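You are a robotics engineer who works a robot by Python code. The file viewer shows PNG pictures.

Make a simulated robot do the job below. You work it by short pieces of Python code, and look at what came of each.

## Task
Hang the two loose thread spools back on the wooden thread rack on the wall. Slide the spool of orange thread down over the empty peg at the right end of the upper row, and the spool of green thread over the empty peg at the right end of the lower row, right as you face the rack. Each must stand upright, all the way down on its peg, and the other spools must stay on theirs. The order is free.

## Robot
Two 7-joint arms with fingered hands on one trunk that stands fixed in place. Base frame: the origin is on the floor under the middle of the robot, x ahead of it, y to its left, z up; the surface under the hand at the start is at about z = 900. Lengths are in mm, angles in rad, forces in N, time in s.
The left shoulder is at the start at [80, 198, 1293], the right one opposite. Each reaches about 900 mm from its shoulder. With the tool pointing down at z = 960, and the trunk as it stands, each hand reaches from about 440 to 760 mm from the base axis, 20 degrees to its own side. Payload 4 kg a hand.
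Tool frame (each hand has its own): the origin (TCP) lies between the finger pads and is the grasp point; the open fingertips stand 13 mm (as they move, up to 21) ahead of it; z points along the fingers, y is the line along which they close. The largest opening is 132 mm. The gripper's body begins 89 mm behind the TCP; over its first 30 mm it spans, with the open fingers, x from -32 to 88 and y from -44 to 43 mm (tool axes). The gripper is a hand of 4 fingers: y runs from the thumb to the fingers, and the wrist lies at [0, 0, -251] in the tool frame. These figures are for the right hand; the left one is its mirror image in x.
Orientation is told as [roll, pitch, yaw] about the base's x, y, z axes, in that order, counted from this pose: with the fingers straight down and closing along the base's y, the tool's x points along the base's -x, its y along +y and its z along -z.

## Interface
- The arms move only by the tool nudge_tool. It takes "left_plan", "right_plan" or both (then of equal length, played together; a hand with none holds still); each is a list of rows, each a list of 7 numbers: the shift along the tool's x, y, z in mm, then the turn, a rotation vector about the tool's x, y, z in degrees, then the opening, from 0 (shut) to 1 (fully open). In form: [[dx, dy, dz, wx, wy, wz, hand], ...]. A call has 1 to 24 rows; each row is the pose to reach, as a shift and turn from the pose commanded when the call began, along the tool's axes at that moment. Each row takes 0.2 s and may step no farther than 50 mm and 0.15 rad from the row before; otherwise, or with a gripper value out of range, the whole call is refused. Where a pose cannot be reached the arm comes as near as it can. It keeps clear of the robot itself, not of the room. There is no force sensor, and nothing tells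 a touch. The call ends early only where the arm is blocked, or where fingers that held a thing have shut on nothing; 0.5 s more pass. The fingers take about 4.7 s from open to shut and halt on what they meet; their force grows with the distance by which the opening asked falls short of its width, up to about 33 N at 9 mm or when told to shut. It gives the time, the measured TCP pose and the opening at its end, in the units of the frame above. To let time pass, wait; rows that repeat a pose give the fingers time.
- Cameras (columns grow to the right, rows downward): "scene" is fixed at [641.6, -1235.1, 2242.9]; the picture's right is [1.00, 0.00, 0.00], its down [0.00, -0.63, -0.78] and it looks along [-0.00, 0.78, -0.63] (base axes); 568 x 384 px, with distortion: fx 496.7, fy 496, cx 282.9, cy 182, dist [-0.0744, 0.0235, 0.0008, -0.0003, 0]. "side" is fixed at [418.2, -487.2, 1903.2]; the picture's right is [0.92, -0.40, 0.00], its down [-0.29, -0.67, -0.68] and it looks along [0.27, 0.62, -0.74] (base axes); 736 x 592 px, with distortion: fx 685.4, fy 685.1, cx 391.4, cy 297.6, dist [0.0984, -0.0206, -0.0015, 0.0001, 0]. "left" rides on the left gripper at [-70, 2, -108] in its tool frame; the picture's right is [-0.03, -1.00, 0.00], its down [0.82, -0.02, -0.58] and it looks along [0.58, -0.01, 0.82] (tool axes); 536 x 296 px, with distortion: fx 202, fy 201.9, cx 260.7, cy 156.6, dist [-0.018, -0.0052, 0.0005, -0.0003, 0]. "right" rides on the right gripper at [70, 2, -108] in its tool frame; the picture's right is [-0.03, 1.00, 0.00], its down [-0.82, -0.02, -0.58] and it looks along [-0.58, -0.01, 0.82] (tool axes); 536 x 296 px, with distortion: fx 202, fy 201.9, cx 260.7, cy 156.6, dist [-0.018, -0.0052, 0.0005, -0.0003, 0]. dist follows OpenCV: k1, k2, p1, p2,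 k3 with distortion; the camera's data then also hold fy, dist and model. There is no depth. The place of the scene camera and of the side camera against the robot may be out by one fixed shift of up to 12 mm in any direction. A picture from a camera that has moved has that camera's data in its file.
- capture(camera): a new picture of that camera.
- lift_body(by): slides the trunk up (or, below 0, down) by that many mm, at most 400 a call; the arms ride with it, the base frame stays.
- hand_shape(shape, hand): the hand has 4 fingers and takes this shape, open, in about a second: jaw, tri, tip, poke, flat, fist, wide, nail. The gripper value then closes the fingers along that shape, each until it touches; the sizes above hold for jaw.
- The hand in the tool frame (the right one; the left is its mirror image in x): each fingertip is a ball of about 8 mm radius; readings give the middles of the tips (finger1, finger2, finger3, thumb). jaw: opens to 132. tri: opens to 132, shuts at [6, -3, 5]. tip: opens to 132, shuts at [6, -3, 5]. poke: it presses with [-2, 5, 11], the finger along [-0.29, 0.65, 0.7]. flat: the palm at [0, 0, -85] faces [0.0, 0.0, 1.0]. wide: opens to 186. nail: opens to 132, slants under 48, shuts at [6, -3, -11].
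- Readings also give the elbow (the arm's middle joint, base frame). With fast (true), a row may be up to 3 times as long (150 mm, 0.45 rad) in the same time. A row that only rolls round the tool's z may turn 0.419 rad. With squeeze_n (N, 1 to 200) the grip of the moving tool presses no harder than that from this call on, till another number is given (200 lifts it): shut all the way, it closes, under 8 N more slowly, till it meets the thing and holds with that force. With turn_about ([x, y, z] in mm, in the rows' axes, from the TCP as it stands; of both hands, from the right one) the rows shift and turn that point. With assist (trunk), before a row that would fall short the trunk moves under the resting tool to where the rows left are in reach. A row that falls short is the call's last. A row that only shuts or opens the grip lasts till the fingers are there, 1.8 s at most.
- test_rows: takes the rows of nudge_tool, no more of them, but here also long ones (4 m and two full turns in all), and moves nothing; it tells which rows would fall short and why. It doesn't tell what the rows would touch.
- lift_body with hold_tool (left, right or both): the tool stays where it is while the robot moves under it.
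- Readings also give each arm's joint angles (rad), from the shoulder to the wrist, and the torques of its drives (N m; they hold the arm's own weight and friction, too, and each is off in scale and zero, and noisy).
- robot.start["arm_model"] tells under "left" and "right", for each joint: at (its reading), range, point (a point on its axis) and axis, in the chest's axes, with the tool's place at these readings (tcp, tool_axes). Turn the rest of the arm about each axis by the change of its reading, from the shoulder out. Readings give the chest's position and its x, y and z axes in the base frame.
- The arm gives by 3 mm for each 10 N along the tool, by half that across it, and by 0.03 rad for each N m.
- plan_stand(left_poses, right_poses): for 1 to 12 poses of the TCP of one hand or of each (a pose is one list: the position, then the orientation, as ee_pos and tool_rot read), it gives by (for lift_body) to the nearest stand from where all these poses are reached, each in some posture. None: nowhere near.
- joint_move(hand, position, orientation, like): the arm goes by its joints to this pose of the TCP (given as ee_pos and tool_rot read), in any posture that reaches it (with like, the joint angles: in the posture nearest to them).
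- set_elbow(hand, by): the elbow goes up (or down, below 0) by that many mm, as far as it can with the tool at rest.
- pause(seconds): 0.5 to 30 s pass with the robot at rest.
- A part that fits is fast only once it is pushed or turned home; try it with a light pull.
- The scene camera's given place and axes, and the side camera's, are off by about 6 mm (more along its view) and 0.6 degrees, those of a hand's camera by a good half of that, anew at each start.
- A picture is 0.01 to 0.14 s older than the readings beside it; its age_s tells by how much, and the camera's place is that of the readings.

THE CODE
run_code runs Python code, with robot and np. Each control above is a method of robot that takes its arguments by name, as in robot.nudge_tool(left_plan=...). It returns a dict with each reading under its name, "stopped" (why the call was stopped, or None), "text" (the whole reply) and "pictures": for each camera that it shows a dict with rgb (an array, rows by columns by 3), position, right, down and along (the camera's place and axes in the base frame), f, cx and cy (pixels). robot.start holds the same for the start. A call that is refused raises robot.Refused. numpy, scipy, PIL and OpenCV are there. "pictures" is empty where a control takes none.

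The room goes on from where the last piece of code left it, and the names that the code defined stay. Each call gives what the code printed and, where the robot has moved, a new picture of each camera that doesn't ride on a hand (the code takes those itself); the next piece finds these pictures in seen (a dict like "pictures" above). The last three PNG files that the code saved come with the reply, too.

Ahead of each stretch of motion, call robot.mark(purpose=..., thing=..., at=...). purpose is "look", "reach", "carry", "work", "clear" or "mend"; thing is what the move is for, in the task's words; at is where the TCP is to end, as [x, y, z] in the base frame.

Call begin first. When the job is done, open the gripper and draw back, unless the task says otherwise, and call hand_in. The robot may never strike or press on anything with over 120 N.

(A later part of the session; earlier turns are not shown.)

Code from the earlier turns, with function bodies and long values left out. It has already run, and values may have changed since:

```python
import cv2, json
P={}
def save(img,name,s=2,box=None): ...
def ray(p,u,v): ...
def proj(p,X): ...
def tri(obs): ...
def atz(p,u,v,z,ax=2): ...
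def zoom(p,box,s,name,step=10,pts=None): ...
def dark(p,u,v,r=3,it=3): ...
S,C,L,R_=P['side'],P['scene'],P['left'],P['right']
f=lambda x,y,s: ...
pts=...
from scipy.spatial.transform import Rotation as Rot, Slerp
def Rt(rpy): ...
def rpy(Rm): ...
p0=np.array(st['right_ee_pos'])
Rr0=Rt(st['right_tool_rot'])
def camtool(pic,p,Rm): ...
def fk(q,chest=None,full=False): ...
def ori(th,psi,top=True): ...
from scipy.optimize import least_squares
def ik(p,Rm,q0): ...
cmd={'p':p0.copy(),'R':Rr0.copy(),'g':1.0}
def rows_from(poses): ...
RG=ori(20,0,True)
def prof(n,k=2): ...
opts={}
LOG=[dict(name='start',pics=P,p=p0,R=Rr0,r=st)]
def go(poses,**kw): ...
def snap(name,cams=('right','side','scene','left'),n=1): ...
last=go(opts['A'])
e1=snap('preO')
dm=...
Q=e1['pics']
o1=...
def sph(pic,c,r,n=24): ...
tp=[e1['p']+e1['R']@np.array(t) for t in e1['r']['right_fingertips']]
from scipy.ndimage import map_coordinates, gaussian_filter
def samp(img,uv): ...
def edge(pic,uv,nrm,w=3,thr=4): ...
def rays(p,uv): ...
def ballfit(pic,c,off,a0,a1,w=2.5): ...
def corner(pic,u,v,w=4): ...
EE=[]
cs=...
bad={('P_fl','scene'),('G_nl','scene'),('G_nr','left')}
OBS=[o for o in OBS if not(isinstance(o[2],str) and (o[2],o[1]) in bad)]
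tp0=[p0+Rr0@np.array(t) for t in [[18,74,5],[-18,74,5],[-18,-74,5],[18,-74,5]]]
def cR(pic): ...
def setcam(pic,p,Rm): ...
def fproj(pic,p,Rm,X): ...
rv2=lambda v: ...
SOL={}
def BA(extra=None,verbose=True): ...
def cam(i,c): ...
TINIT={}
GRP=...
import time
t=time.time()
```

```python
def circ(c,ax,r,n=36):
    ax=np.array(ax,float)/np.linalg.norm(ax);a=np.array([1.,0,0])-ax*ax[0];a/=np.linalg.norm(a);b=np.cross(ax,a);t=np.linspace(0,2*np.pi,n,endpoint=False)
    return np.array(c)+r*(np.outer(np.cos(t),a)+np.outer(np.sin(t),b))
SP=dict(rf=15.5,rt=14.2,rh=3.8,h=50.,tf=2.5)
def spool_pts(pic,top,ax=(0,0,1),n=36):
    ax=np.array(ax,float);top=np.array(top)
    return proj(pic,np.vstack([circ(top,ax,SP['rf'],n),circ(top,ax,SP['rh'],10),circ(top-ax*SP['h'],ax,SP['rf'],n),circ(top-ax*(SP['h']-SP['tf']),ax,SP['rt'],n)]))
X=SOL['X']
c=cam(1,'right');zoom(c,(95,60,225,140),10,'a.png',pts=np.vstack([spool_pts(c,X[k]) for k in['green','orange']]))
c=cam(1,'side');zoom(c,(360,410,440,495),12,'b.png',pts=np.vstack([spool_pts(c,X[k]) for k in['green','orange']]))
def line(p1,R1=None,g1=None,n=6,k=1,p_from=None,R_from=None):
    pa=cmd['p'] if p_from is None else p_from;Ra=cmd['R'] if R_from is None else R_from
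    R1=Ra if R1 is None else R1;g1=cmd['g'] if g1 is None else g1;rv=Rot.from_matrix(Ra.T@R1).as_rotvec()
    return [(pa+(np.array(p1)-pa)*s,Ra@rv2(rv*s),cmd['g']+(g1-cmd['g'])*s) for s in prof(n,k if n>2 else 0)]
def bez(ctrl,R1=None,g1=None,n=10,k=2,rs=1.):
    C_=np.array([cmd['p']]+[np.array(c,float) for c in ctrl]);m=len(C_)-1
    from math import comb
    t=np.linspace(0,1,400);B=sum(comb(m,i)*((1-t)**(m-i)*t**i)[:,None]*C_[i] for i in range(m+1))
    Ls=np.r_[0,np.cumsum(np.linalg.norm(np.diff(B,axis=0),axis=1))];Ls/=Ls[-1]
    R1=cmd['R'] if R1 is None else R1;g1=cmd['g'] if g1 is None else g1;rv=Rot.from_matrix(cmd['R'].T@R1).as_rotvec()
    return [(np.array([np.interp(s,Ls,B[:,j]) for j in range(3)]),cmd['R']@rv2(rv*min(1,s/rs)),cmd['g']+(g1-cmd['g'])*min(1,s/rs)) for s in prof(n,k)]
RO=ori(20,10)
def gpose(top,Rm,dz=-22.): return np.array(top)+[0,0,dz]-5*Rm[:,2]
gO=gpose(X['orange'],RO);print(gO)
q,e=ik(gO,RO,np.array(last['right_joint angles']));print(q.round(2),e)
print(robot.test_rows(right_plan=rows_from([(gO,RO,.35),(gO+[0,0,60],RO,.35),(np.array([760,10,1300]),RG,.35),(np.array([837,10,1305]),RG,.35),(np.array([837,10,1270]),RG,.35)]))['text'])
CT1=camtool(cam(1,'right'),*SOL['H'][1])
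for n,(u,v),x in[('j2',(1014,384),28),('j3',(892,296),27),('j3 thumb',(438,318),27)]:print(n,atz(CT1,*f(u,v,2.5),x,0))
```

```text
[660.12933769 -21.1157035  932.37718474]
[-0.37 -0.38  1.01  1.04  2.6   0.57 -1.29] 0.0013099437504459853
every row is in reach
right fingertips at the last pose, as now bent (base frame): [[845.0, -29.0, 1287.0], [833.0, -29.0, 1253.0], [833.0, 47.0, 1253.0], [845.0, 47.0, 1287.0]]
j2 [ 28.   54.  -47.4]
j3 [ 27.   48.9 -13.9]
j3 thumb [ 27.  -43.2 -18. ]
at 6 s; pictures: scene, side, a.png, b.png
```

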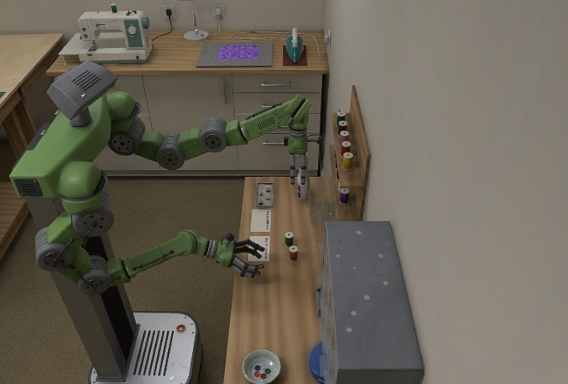

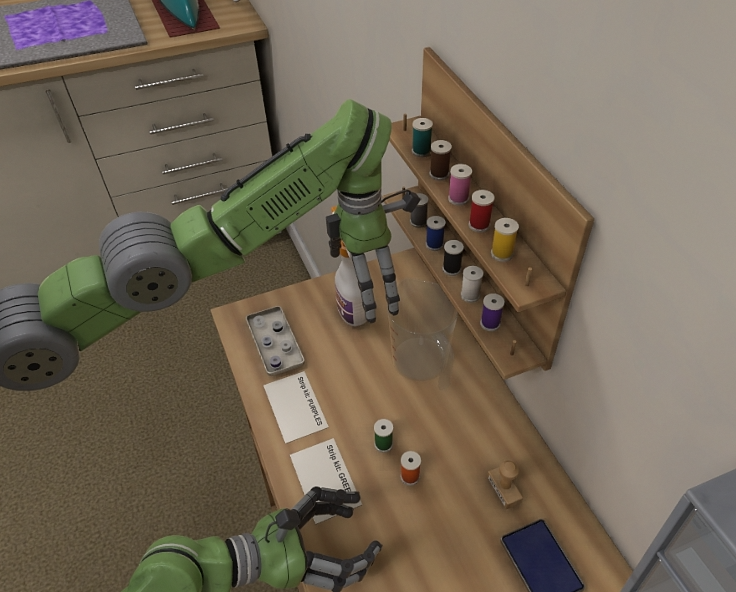

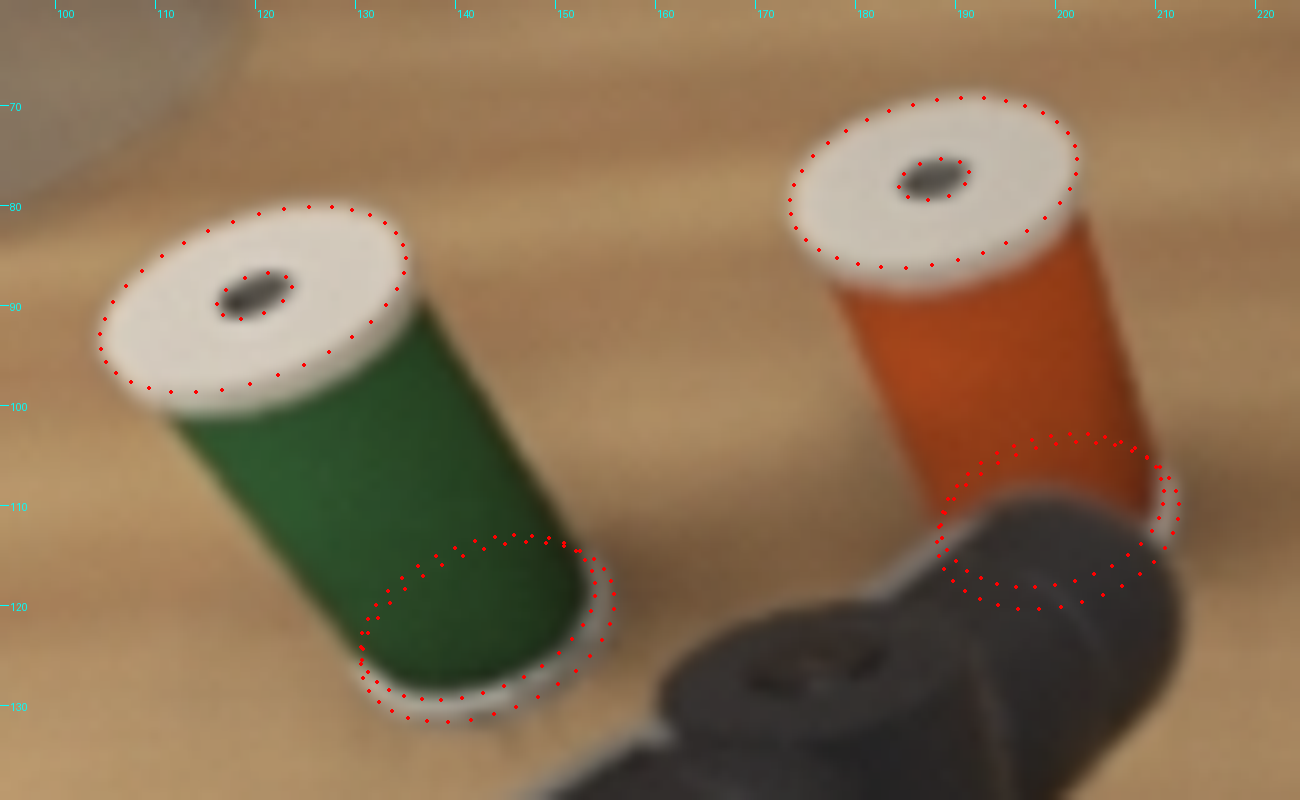

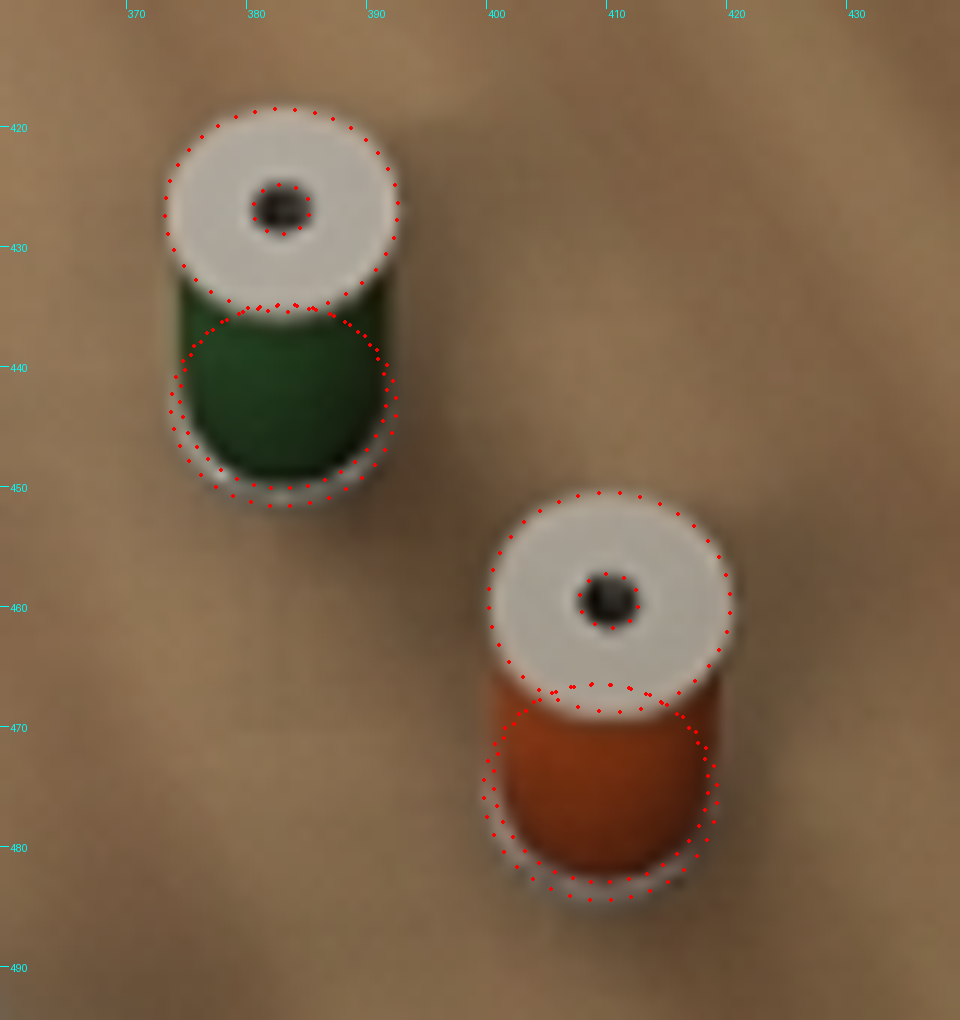

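```python
SP.update(rf=15.6,rt=14.0,tf=3.0)
def hand_pts(g):
    y=8+66*g;ch=[np.array([0,y,5]),np.array([0,min(66,25+0.58*y),-14]),np.array([0,55,-49]),np.array([0,32,-95])];out=[]
    for sx in(18,-18):
        for sy in(1,-1):
            for a,b in zip(ch[:-1],ch[1:]):
                for s in np.linspace(0,1,6): v=a+(b-a)*s;out.append([sx,sy*v[1],v[2]])
    return np.array(out)
def clear(poses,top):
    dm=1e9
    for p,Rm,g in poses:
        W=p+hand_pts(g)@Rm.T;dr=np.maximum(0,np.hypot(W[:,0]-top[0],W[:,1]-top[1])-15.6);dz=np.maximum(0,np.maximum(W[:,2]-top[2],top[2]-50-W[:,2]));dm=min(dm,np.hypot(dr,dz).min()-8.5)
    return round(dm,1)
gO=gpose(X['orange'],RO,-21.5);dirO=np.array([np.cos(np.radians(10)),np.sin(np.radians(10)),0])
tgt=gO+[1,-.3,-.7]
path=bez([tgt-95*dirO+[0,-5,25],tgt-70*dirO+[0,0,10],tgt],RO,0.36,n=11,k=3,rs=.6)
co,cg=clear(path,X['orange']),clear(path,X['green']);print(co,cg)
assert co>4 and cg>5
robot.mark(purpose='reach',thing='spool of orange thread',at=list(map(float,gO.round())))
last=go(path)
e2=snap('atO',n=3)
c=cam(2,'right');zoom(c,(100,60,400,240),4,'a.png',pts=np.vstack([spool_pts(c,X[k]) for k in['green','orange']]))
c=cam(2,'side');zoom(c,(330,400,450,520),8,'b.png')
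print('target',gO.round(1))
```

```text
7.3 5.3
stopped None
time_s 8.2
right_ee_pos [659.0, -21.4, 933.1]
right_tool_rot [-0.015, 1.223, -2.983]
right_finger_gap 48.3
right_fingertips [[18.4, 31.5, 4.3], [-17.4, 30.5, 4.7], [-18.5, -31.1, 4.9], [17.5, -32.2, 4.2]]
right_joint angles [-0.375, -0.421, 1.07, 1.0, 2.571, 0.541, -1.244]
right_joint torques [0.94, 6.61, 10.04, 4.88, -0.38, -0.67, 0.14]
right_elbow [138.7, -174.6, 1033.5]
left_ee_pos [680.8, 198.3, 1144.6]
chest position [4.2, -0.7, 1296.4]
cmd [661.1 -21.4 932.2] rot err deg [ 0.3  -0.02 -0.11]
target [660.1 -21.1 932.9]
at 8 s; pictures: scene, side, a.png, b.png
```

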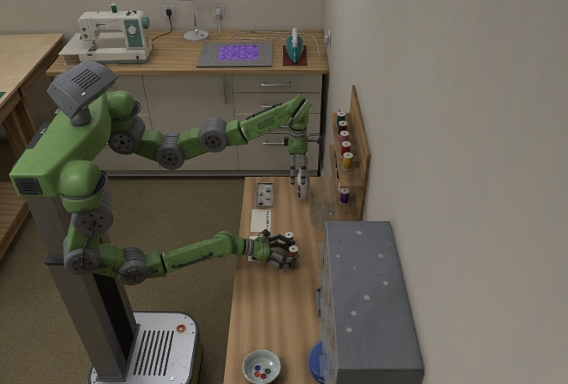

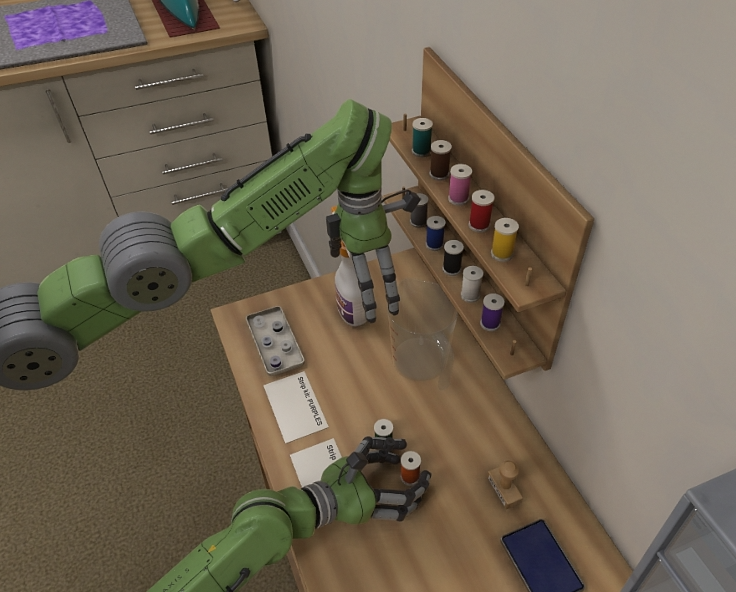

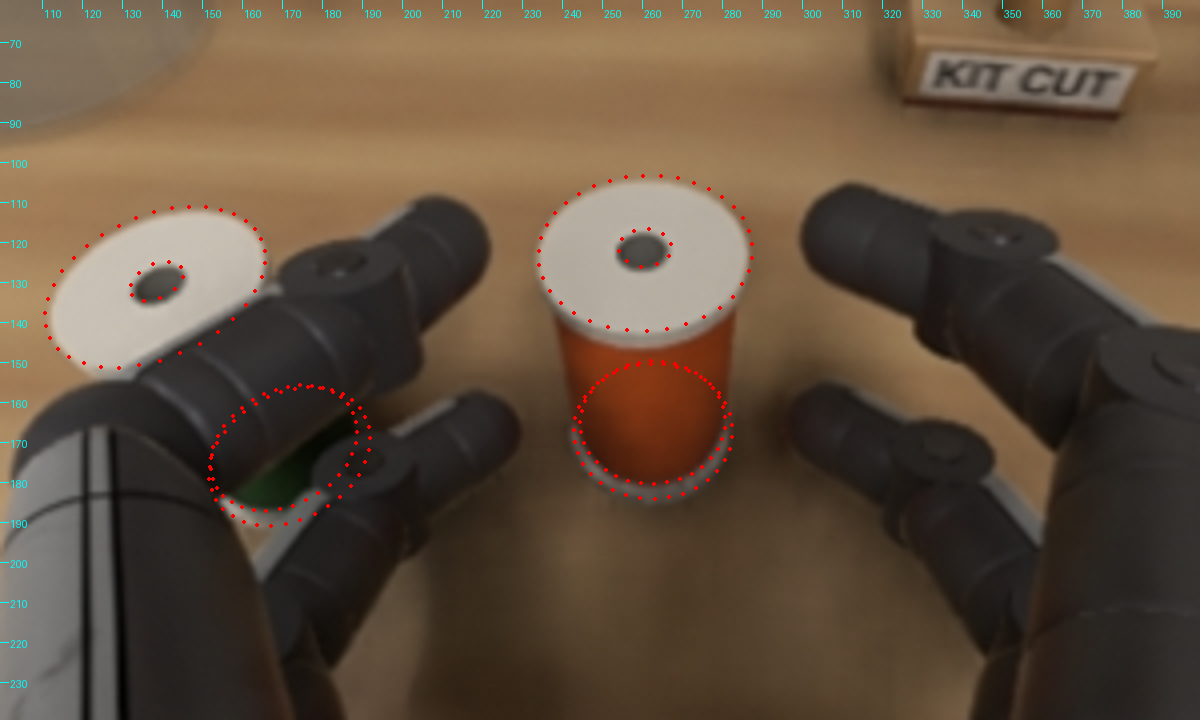

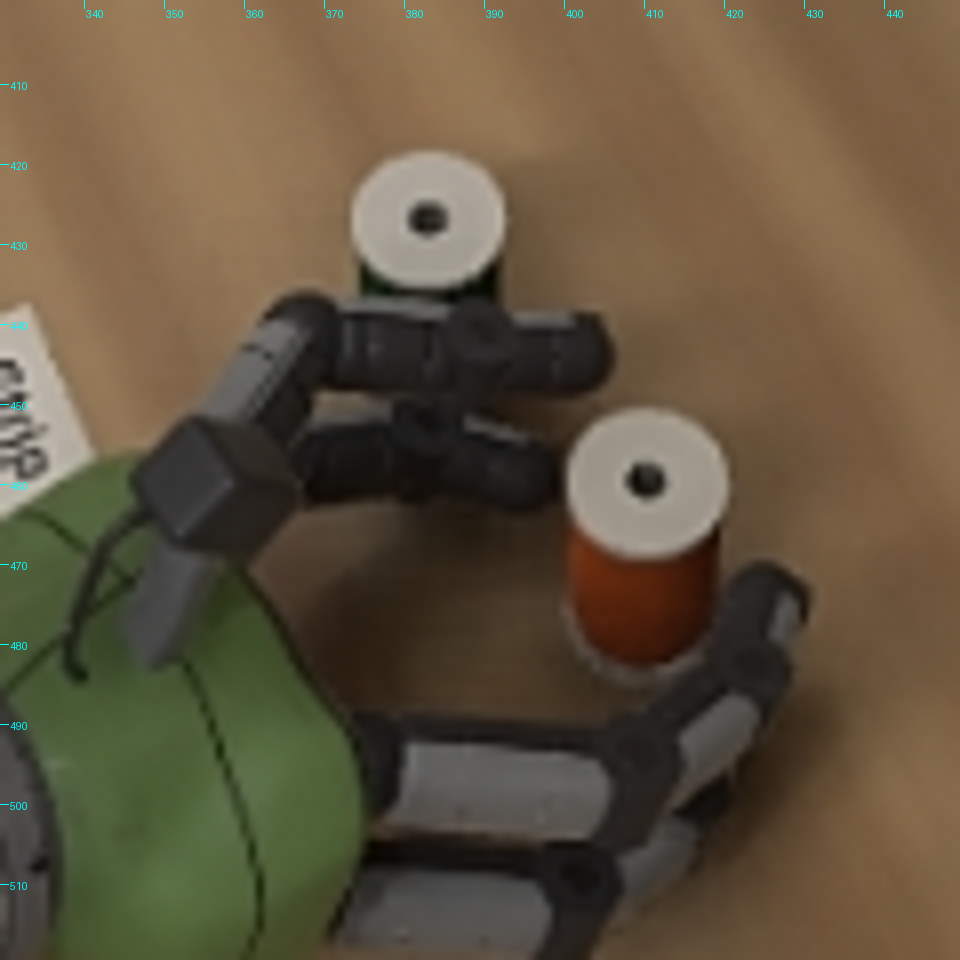

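```python
last=go([(cmd['p']+0.6*dirO,cmd['R'],0.0)],squeeze_n=7)
e3=snap('gripO',n=3)
c=cam(3,'right');zoom(c,(170,80,350,210),6,'a.png',pts=np.vstack([spool_pts(c,X[k]) for k in['orange']]))
c=cam(3,'side');zoom(c,(360,410,450,510),9,'b.png',pts=spool_pts(c,X['orange']))
```

```text
stopped None
time_s 9.9
right_ee_pos [659.2, -21.0, 933.0]
right_tool_rot [-0.012, 1.224, -2.984]
right_finger_gap 24.4
right_fingertips [[17.7, 20.8, 5.1], [-16.9, 19.7, 4.8], [-18.0, -19.7, 5.2], [18.3, -20.1, 5.6]]
right_joint angles [-0.375, -0.417, 1.07, 0.997, 2.571, 0.543, -1.244]
right_joint torques [0.9, 6.93, 9.89, 4.99, -0.43, -0.65, 0.13]
right_elbow [138.7, -174.6, 1033.5]
left_ee_pos [680.6, 198.3, 1144.8]
chest position [3.9, -0.8, 1296.4]
cmd [661.7 -21.3 932.2] rot err deg [ 0.25 -0.09 -0.32]
at 10 s; pictures: scene, side, a.png, b.png
```

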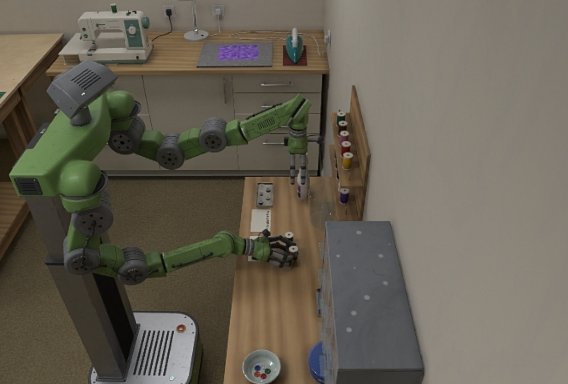

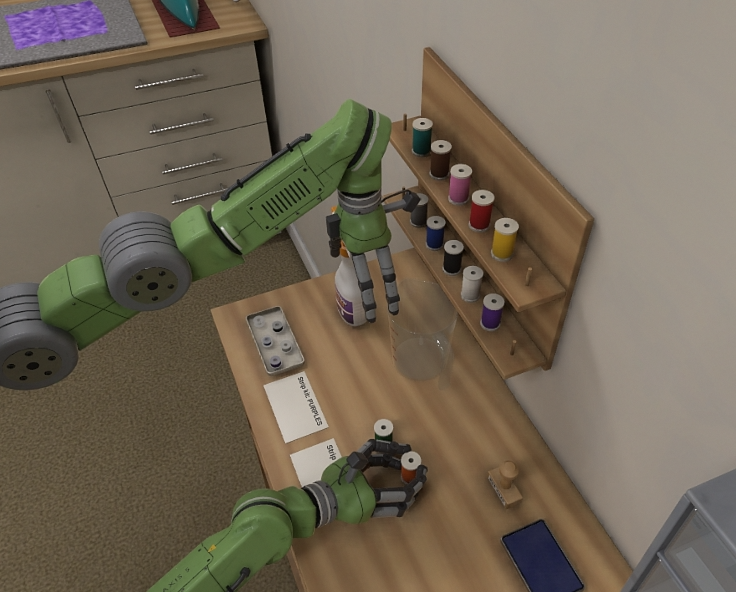

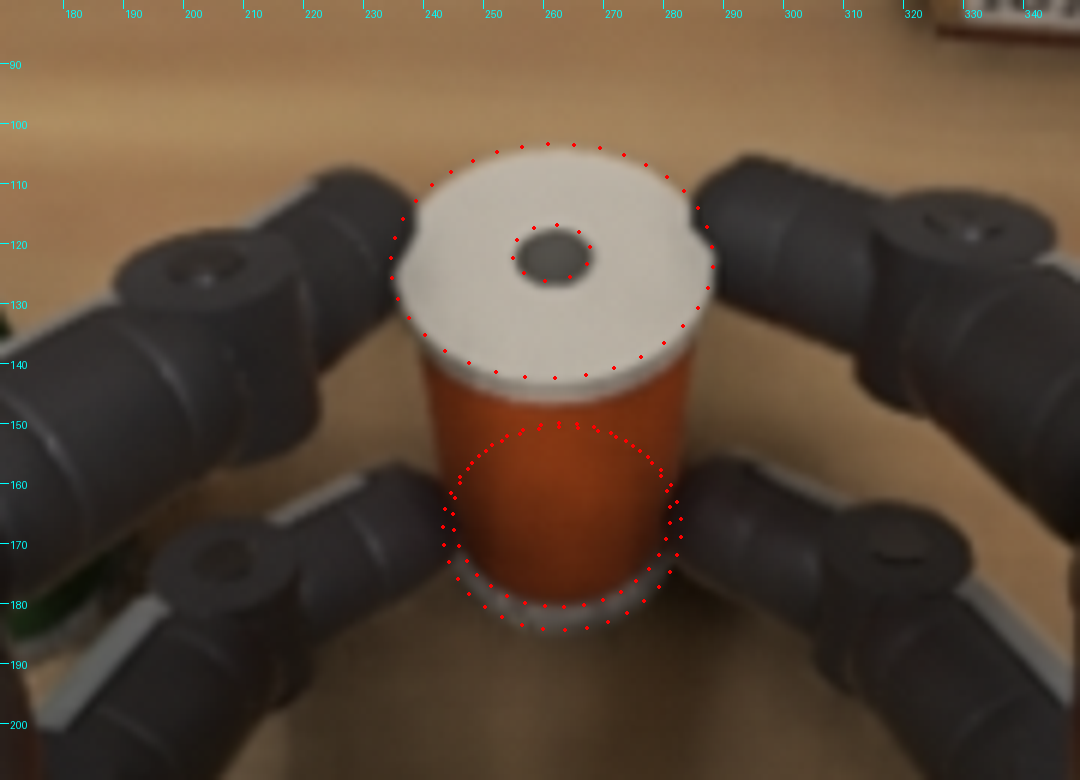

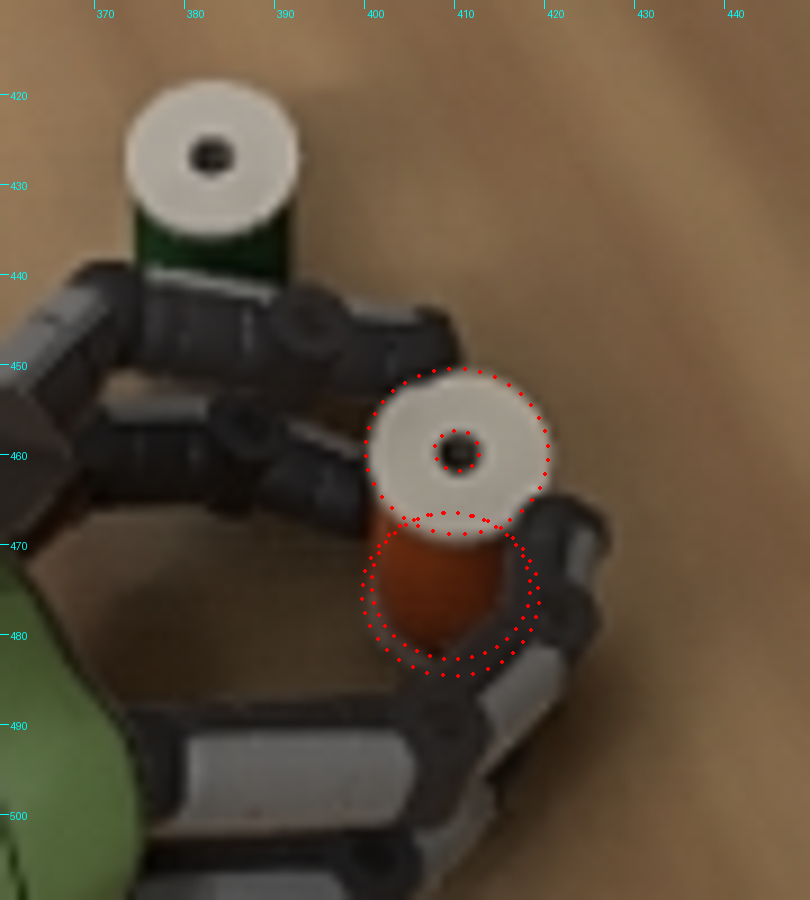

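```python
def hole(pic,u,v,r):
    # ellipse centre of the dark hole, from its edge
    t=np.linspace(0,2*np.pi,40,endpoint=False);n=np.c_[np.cos(t),np.sin(t)];c=np.array([u,v],float)
    for _ in range(3):
        E=edge(pic,c+n*r,n,w=r*.6);el=cv2.fitEllipse(E.astype(np.float32));c=np.array(el[0])
    return c
for i in(2,3):
    for k in['green','orange']:
        if i==3 and k=='orange':continue
        c=cam(i,'right');uv=hole(c,*proj(c,X[k]),6);print(i,k,uv,uv-proj(c,X[k]));OBS.append((i,'right',k,uv,.2))
robot.mark(purpose='carry',thing='spool of orange thread',at=[837,11,1270])
a0=cmd['p'].copy()
path=bez([a0+[0,0,120],[765,10,1120],[772,10.5,1245]],RG,0.,n=14,k=3)
print(clear([(p,Rm,.19) for p,Rm,g in path],X['green']))
last=go(path)
e4=snap('preU',n=3)
c=cam(4,'right');zoom(c,(0,0,536,296),3,'a.png',20,pts=np.vstack([spool_pts(c,X['yellow']),proj(c,[X['pegU'],X['pegUb']])]))
c=cam(4,'side');zoom(c,(400,200,600,390),6,'b.png')
```

```text
2 green [139.23492432 130.89529419] [0.51626001 1.13517559]
2 orange [260.04116821 122.60190582] [-0.75735107  1.23782816]
3 green [139.62666321 131.07582092] [0.72985914 0.87147299]
12.9
stopped None
time_s 13.9
right_ee_pos [769.7, 10.0, 1246.4]
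right_tool_rot [0.003, 1.221, -3.138]
right_finger_gap 26.3
right_fingertips [[17.7, 20.8, 5.1], [-17.4, 18.3, 4.1], [-18.5, -17.3, 4.7], [18.9, -20.6, 5.7]]
right_joint angles [-0.431, 0.367, 1.244, 0.592, 2.33, 1.246, -1.52]
right_joint torques [0.69, 12.9, 10.72, 4.59, -0.64, -0.74, 0.15]
right_elbow [285.9, -105.0, 1185.0]
left_ee_pos [680.8, 197.8, 1144.1]
chest position [4.7, 1.0, 1297.2]
cmd [ 772.    10.5 1245. ] rot err deg [-0.06  0.04  0.04]
at 14 s; pictures: scene, side, a.png, b.png
```

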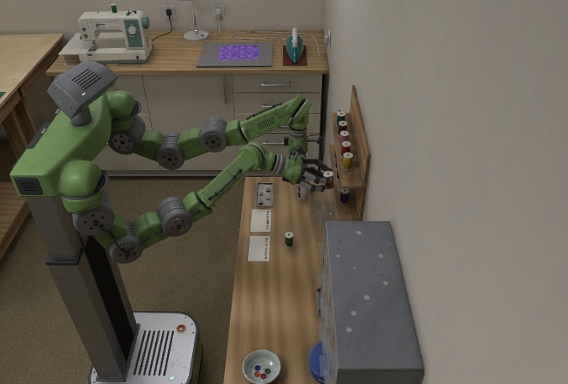

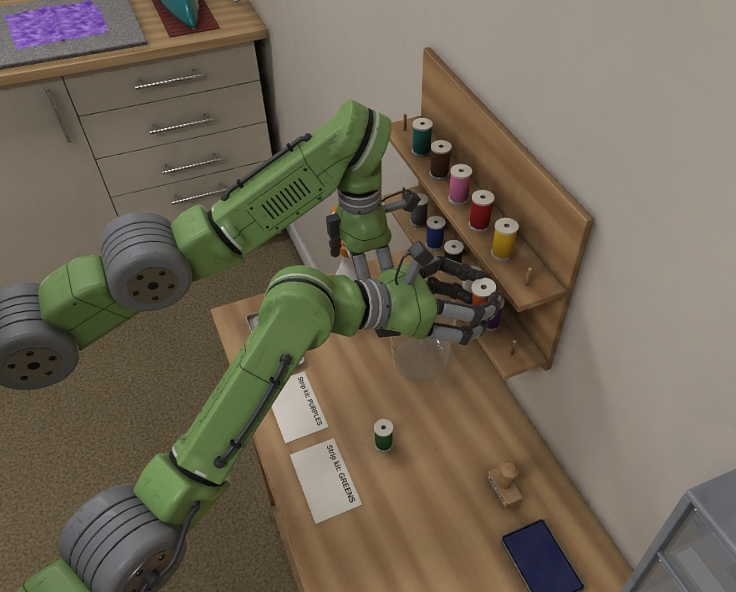

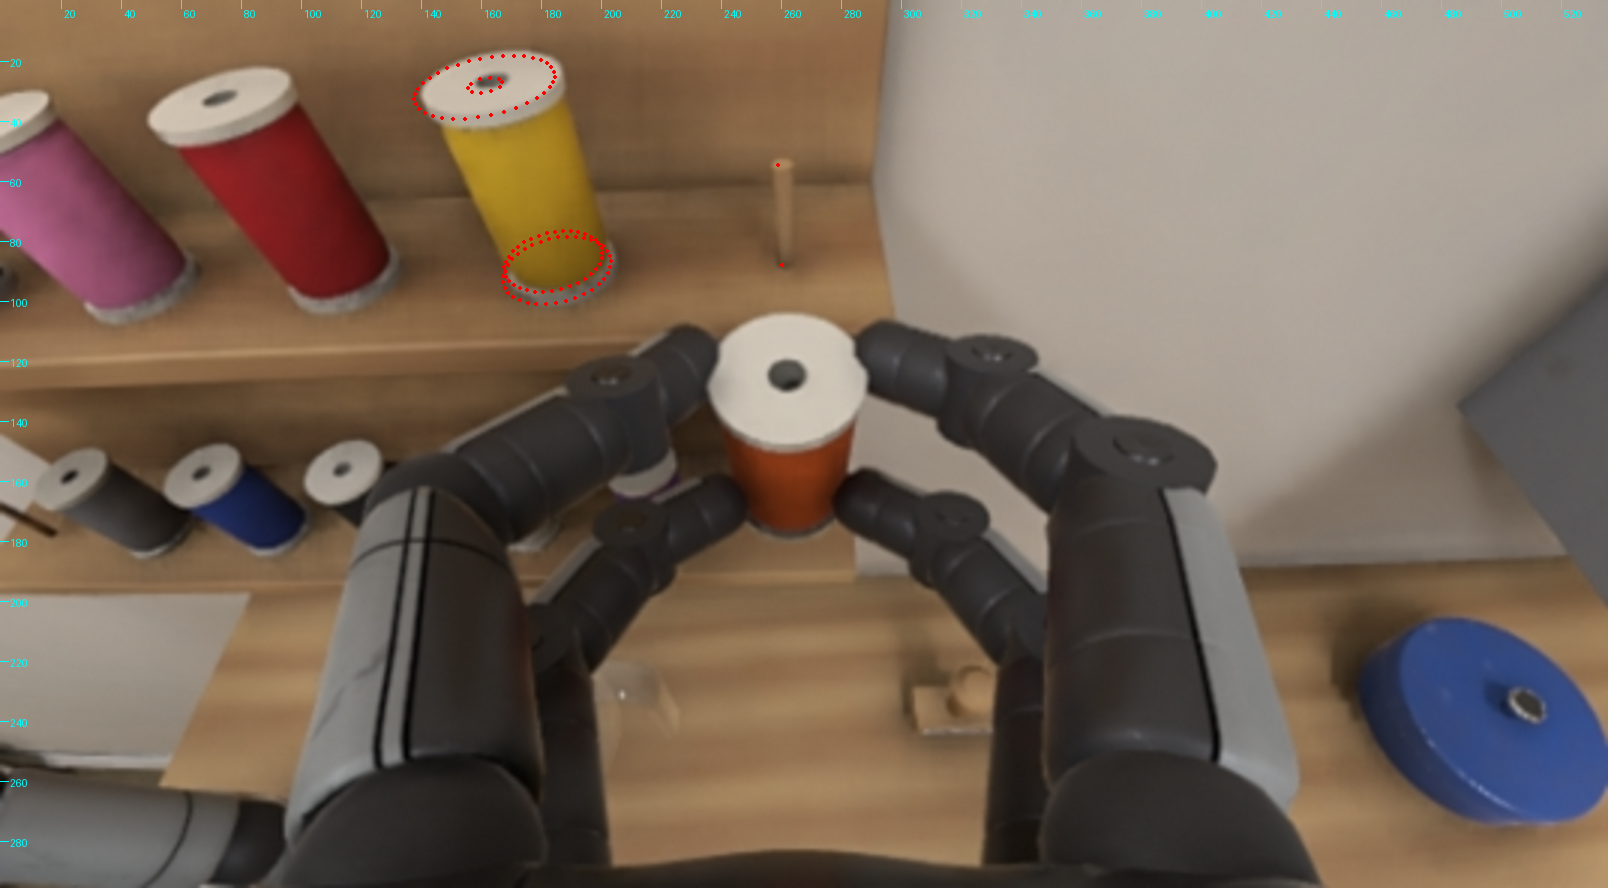

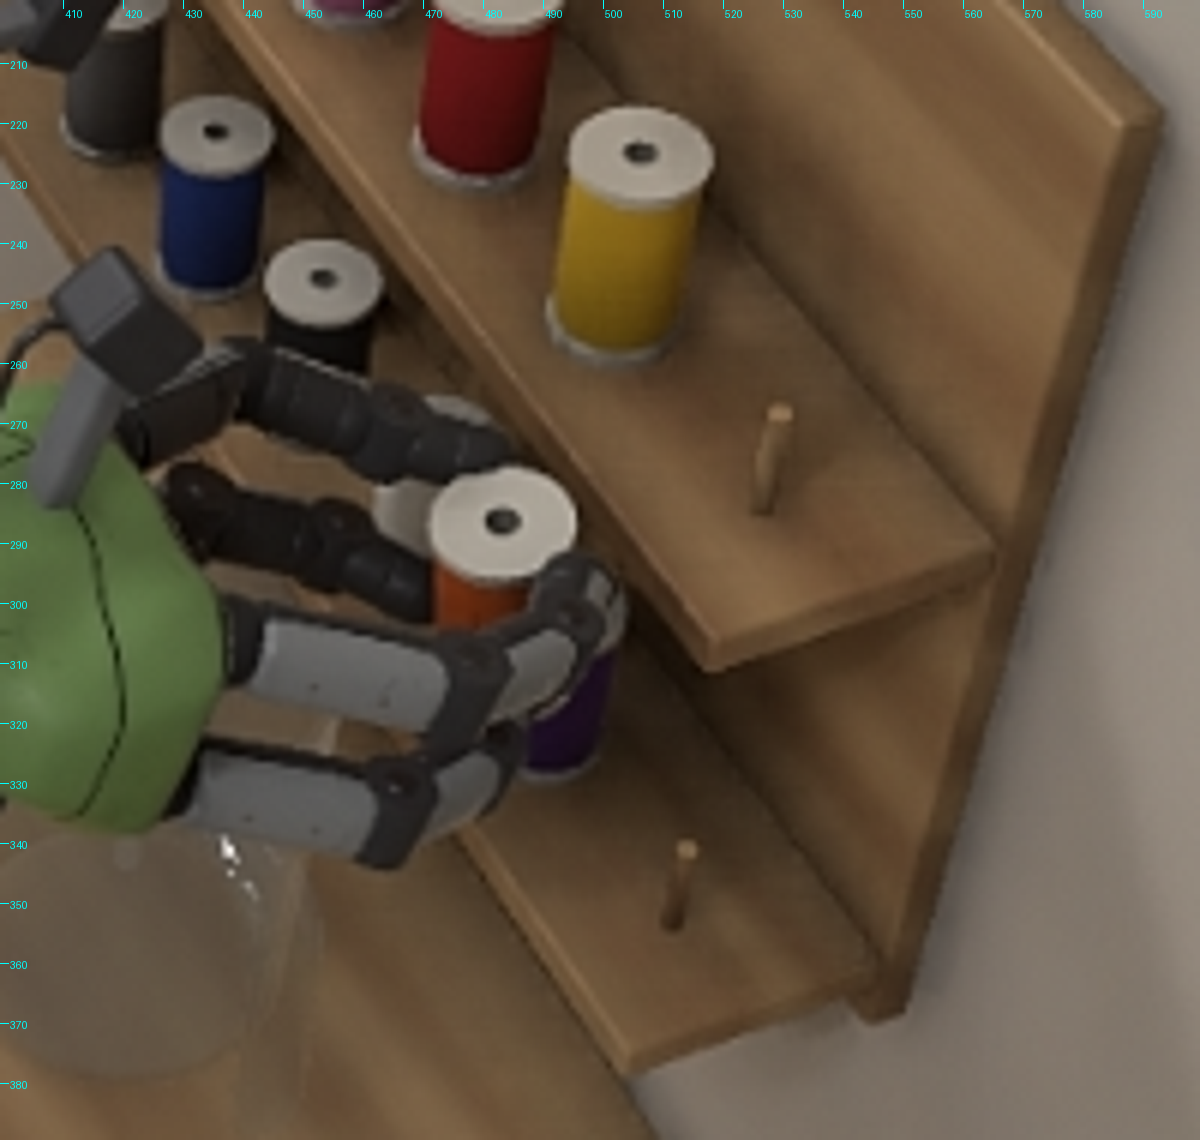

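```python
print(e4['r'].get('time_s'))
c=cam(4,'right');s4=e4['pics']['side']
for k,uv,r in[('yellow',(163.5,26.3),8),('red',(73,32.3),8),('black',(113.5,156),5),('blue',(66.6,157.2),5)]:
    x=dark(c,*uv,r);print(k,x);OBS.append((4,'right',k,np.array(x),.3))
for k,uv in[('black',(453.4,245.8)),('blue',(435.5,221.3))]: OBS.append((4,'side',k,np.array(dark(s4,*uv,4)),.25))
GRP.append((['purple','black','blue'],2,.3))
zoom(c,(235,40,305,125),12,'a.png',5)
zoom(s4,(505,255,555,315),16,'b.png',5)
zoom(c,(220,95,305,190),11,'c.png',5)
```

```text
13.9
yellow (np.float64(163.28), np.float64(25.8))
red (np.float64(71.99), np.float64(29.75))
black (np.float64(113.51), np.float64(155.6))
blue (np.float64(66.53), np.float64(156.85))
at 14 s; pictures: a.png, b.png, c.png
```

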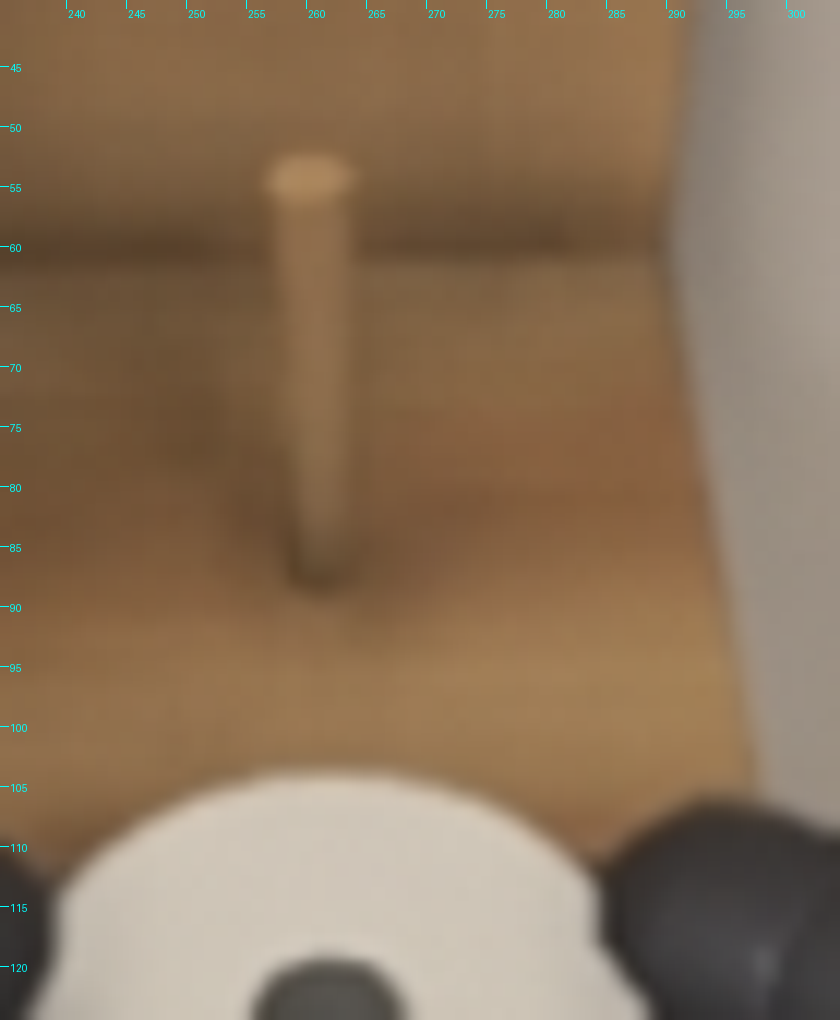

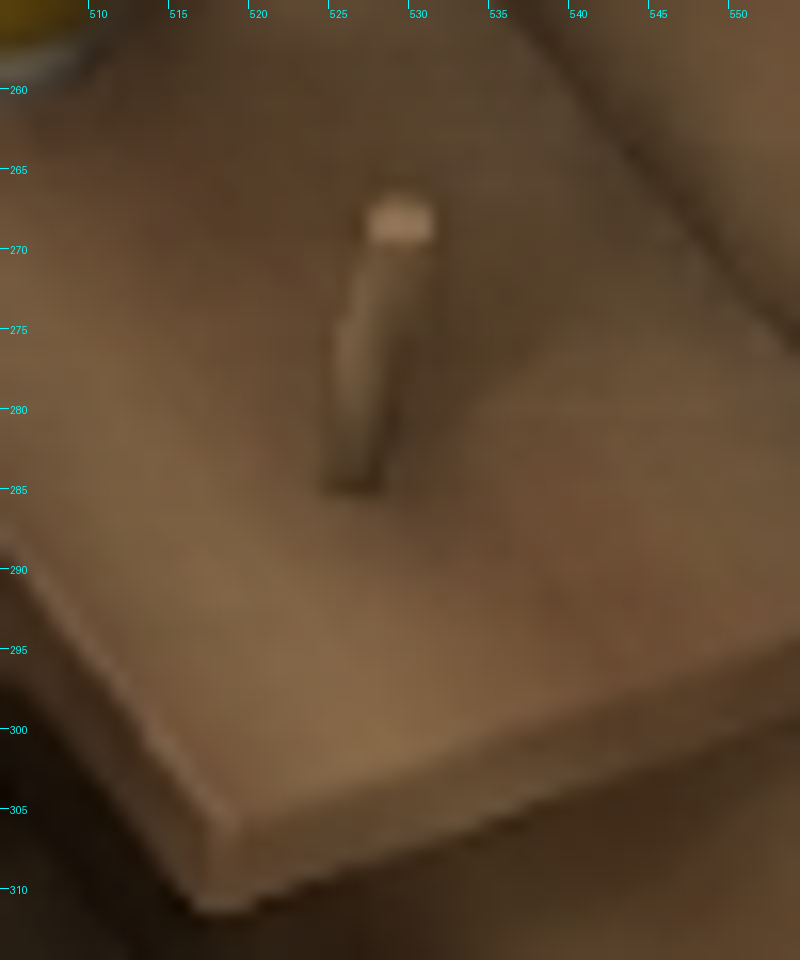

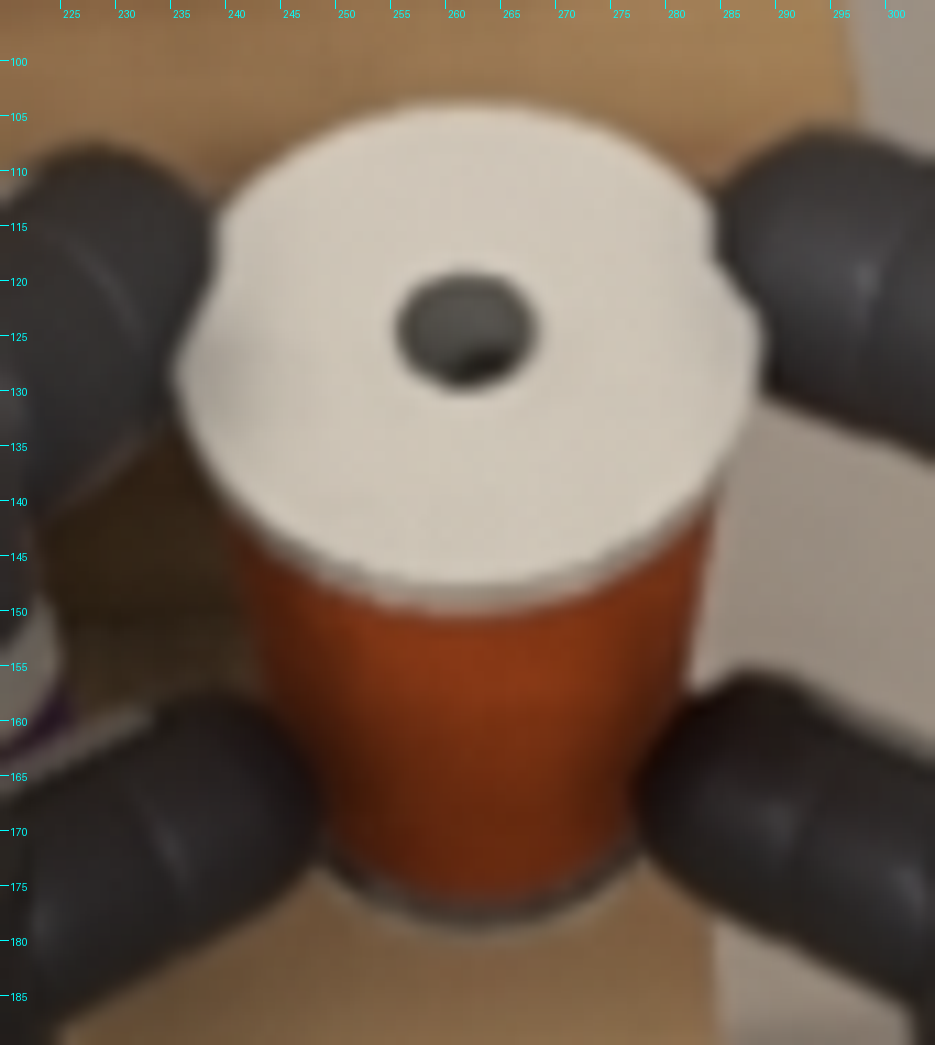

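```python
OBS=[o for o in OBS if not(o[0]==4 and o[1]=='right' and isinstance(o[2],str) and o[2] in('yellow','red','black','blue'))]
def blob(pic,u,v,r=10):
    g=cv2.resize(np.asarray(pic['rgb'],np.float32).mean(2),None,fx=6,fy=6,interpolation=cv2.INTER_CUBIC)
    x,y=int((u+.5)*6),int((v+.5)*6);R=int(r*6);x0,y0=max(0,x-R),max(0,y-R);w=g[y0:y+R,x0:x+R]
    th=(np.percentile(w,85)+np.median(g[y-6:y+6,x-6:x+6]))/2
    n,lab=cv2.connectedComponents((w<th).astype(np.uint8));yy,xx=np.nonzero(lab==lab[y-y0,x-x0])
    return np.array([(xx.mean()+x0+.5)/6-.5,(yy.mean()+y0+.5)/6-.5])
c=cam(4,'right')
for k,uv,r in[('yellow',(163.5,26.3),10),('red',(73,32.3),10),('black',(113.5,156),7),('blue',(66.6,157.2),7)]:
    x=blob(c,*uv,r);print(k,x);OBS.append((4,'right',k,np.array(x),.25))
OBS+= [(4,'right','pegU',np.array([260.3,54.3]),.3),(4,'right','pegUb',np.array([261.1,87.2]),.7)]
OBS+= [(4,'right','o4',blob(c,262,124.5),.2),(4,'side','o4',blob(s4,483.3,286.3,6),.2)]
BA()
def arcs(top,ax,campos,sp):
    ax=ax/np.linalg.norm(ax);a=top-campos;a=a-ax*(a@ax);a/=np.linalg.norm(a);b=np.cross(ax,a);out={}
    for k,(r,d,t0,t1,n) in dict(A=(sp['rf'],0,-48,48,20),B=(sp['rh'],0,0,345,24),C=(sp['rf'],sp['tf'],125,235,22),D=(sp['rt'],sp['hd'],135,225,20)).items():
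        t=np.radians(np.linspace(t0,t1,n));rad=np.outer(np.cos(t),a)+np.outer(np.sin(t),b);out[k]=(top-ax*d,r,rad)
    return out
def get_edges(pic,top,ax,sp,col,w=2.5):
    img=np.asarray(pic['rgb'],float);E={}
    for k,(c0,r,rad) in arcs(top,ax,pic['position'],sp).items():
        uv=proj(pic,c0+r*rad);n=proj(pic,c0+(r+.1)*rad)-uv;n/=np.linalg.norm(n,axis=1)[:,None]
        t=np.arange(-w,w+.01,.05);Sx=samp(img,uv[:,None]+t[None,:,None]*n[:,None])
        th=(Sx[...,0]-Sx[...,1]) if col=='orange' else (Sx[...,1]-.5*Sx[...,0]-.5*Sx[...,2])
        s={'A':-Sx[...,2],'B':Sx.mean(-1),'C':-Sx[...,2],'D':-th}[k]
        G=np.gradient(s,axis=1);i=G.argmax(1);ok=(i>0)&(i<len(t)-1);E[k]=(uv+t[i][:,None]*n)[ok]
    return E
def circ_res(pic,E,top,ax,sp):
    ax=ax/np.linalg.norm(ax);r=[]
    for k,(c0,rad,_) in arcs(top,ax,pic['position'],sp).items():
        if len(E[k])==0: continue
        d=rays(pic,E[k]);W=pic['position']+d*(((c0-pic['position'])@ax)/(d@ax))[:,None];r.append(np.linalg.norm(W-c0,axis=1)-rad)
    return np.concatenate(r)
def calib_shape(i,top,col):
    pic=cam(i,'right');sp=dict(SP,hd=47.);ax=np.array([0,0,1.])
    for _ in range(2):
        E=get_edges(pic,top,ax,sp,col);ks=['rf','rh','tf','hd']
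        s=least_squares(lambda x:circ_res(pic,E,top,ax,dict(sp,**dict(zip(ks,x)))),[sp[k] for k in ks],loss='soft_l1',f_scale=.1);sp.update(zip(ks,s.x))
    print('shape',sp,s.fun.std());return sp
def fit_spool(i,top,ax,sp,col,side_uv=None,name='a.png'):
    pic=cam(i,'right');x=np.r_[top,ax[0]/ax[2],ax[1]/ax[2]]
    for w in(6,3,2):
        E=get_edges(pic,x[:3],np.r_[x[3:],1],sp,col,w)
        def r(x):
            o=circ_res(pic,E,x[:3],np.r_[x[3:],1],sp)
            if side_uv is not None:o=np.r_[o,(proj(cam(i,'side'),x[:3])-side_uv)*1.0]
            return o
        s=least_squares(r,x,loss='soft_l1',f_scale=.15);x=s.x
    ax=np.r_[x[3:],1];ax/=np.linalg.norm(ax);bot=x[:3]-50*ax
    p,Rm=SOL['H'][i] if i<len(SOL['H']) else (LOG[i]['p'],LOG[i]['R'])
    print(i,'top',x[:3].round(2),'bot',bot.round(2),'tilt deg',np.degrees(x[3:]).round(2),'rms',s.fun.std().round(2),'| tool top',(Rm.T@(x[:3]-p)).round(2),'bot',(Rm.T@(bot-p)).round(2))
    if name:zoom(pic,(215,90,310,195),9,name,5,pts=np.vstack([proj(pic,c0+r*rad) for c0,r,rad in arcs(x[:3],ax,pic['position'],sp).values()]))
    return x[:3],ax,bot
X=SOL['X'];spO=calib_shape(2,X['orange'],'orange')
fit_spool(2,X['orange'],[0,0,1.],spO,'orange');fit_spool(3,X['orange'],[0,0,1.],spO,'orange')
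fit_spool(4,X['o4'],[-.15,0,1.],spO,'orange')
top4,ax4,bot4=fit_spool(4,X['o4'],[-.15,0,1.],spO,'orange',OBS[-1][3])
```

```text
yellow [163.36150484  26.48304985]
red [72.64580093 32.32516848]
black [113.48875855 155.971652  ]
blue [ 66.59765432 157.14950617]
corr [[ 4.9 -4.4 -0.2 -6.1  1.  -3.3]
 [ 1.1 -1.8 -2.1 -4.5  5.   4.9]
 [ 2.2 -0.8 -1.  -2.2 -4.9  5.3]
 [-0.7 -0.4  1.3 -2.2  0.9 -0.7]] sd mount [0.3 0.3 0.3 1.6 1.9 1.6]
hand corr [[ 0.  -0.1 -0.2 -0.2  0.  -0.2]
 [ 0.   0.1 -0.3 -0.7  0.9 -0.5]
 [ 0.1 -0.2  0.3  0.3  0.   0. ]
 [ 0.1  0.   0.1  0.1  0.  -0.1]
 [-0.2  0.2  0.   0.1 -0.1  0.3]]
G_fl [577.2  93.  901.9] [0.6 0.8 0.9]
G_nl [501.7  92.9 901.8] [0.5 0.9 0.9]
G_nr [502.1 -33.3 901.9] [0.8 1.  0.9]
P_fl [576.2 243.5 901.9] [0.9 1.2 0.9]
P_fr [577.3 116.5 901.8] [0.6 0.9 0.9]
P_nl [501.5 242.3 901.8] [0.9 1.3 0.9]
P_nr [501.7 116.3 901.8] [0.6 0.9 0.9]
black [ 840.8  203.5 1143.7] [1.4 1.9 2. ]
blue [ 841.1  268.2 1143.7] [1.5 2.4 2. ]
brown [ 841.5  269.7 1291.7] [1.1 1.3 0.7]
green [649.2  49.7 952.1] [0.4 0.4 0.5]
o4 [ 774.    10.1 1264.8] [0.6 0.4 0.7]
orange [664.8 -20.  952. ] [0.4 0.3 0.5]
orange0 [609.6 -99.8 952. ] [0.4 0.4 0.6]
pad_fl [ 812.9 -168.1  912.1] [1.  0.7 1. ]
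pad_fr [ 812.9 -271.7  912.1] [1.  0.7 1. ]
pad_nl [ 745.7 -168.2  912.2] [0.9 0.6 1. ]
pad_nr [ 745.3 -272.1  912.1] [1.2 0.9 1.1]
pegL [ 841.6   10.3 1119.4] [0.7 0.5 0.6]
pegU [ 841.6   10.3 1269.9] [0.7 0.5 0.6]
pegUb [ 841.7   10.2 1240.2] [0.7 0.5 0.8]
pink [ 841.7  205.  1291.7] [1.  1.1 0.7]
purple [ 840.7   73.6 1143.7] [1.2 1.6 1.9]
red [ 841.6  140.  1291.7] [0.9 0.8 0.6]
teal [ 841.4  334.3 1291.7] [1.2 1.5 0.7]
yellow [ 841.6   75.2 1291.8] [0.8 0.6 0.6]
shape {'rf': np.float64(15.454490479463914), 'rt': 14.0, 'rh': np.float64(3.7746926554500146), 'h': 50.0, 'tf': np.float64(3.0148167247199367), 'hd': np.float64(46.31664201859138)} 0.22765373516078038
2 top [664.81 -19.91 952.02] bot [664.85 -19.95 902.02] tilt deg [-0.04  0.04] rms 0.1 | tool top [19.48 -0.63 -0.84] bot [-27.52  -0.31  16.22]
3 top [664.84 -20.39 952.11] bot [665.45 -19.79 902.12] tilt deg [-0.7  -0.68] rms 0.11 | tool top [19.71  0.45 -1.34] bot [-27.06   0.21  16.33]
4 top [ 774.14   10.1  1264.86] bot [ 780.57   10.14 1215.27] tilt deg [-7.43 -0.06] rms 0.27 | tool top [19.04  0.42 -2.53] bot [-25.34   0.37  20.49]
4 top [ 774.13   10.09 1264.87] bot [ 780.57   10.15 1215.28] tilt deg [-7.44 -0.07] rms 0.26 | tool top [19.05  0.43 -2.54] bot [-25.34   0.36  20.48]
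at 14 s; pictures: a.png
```

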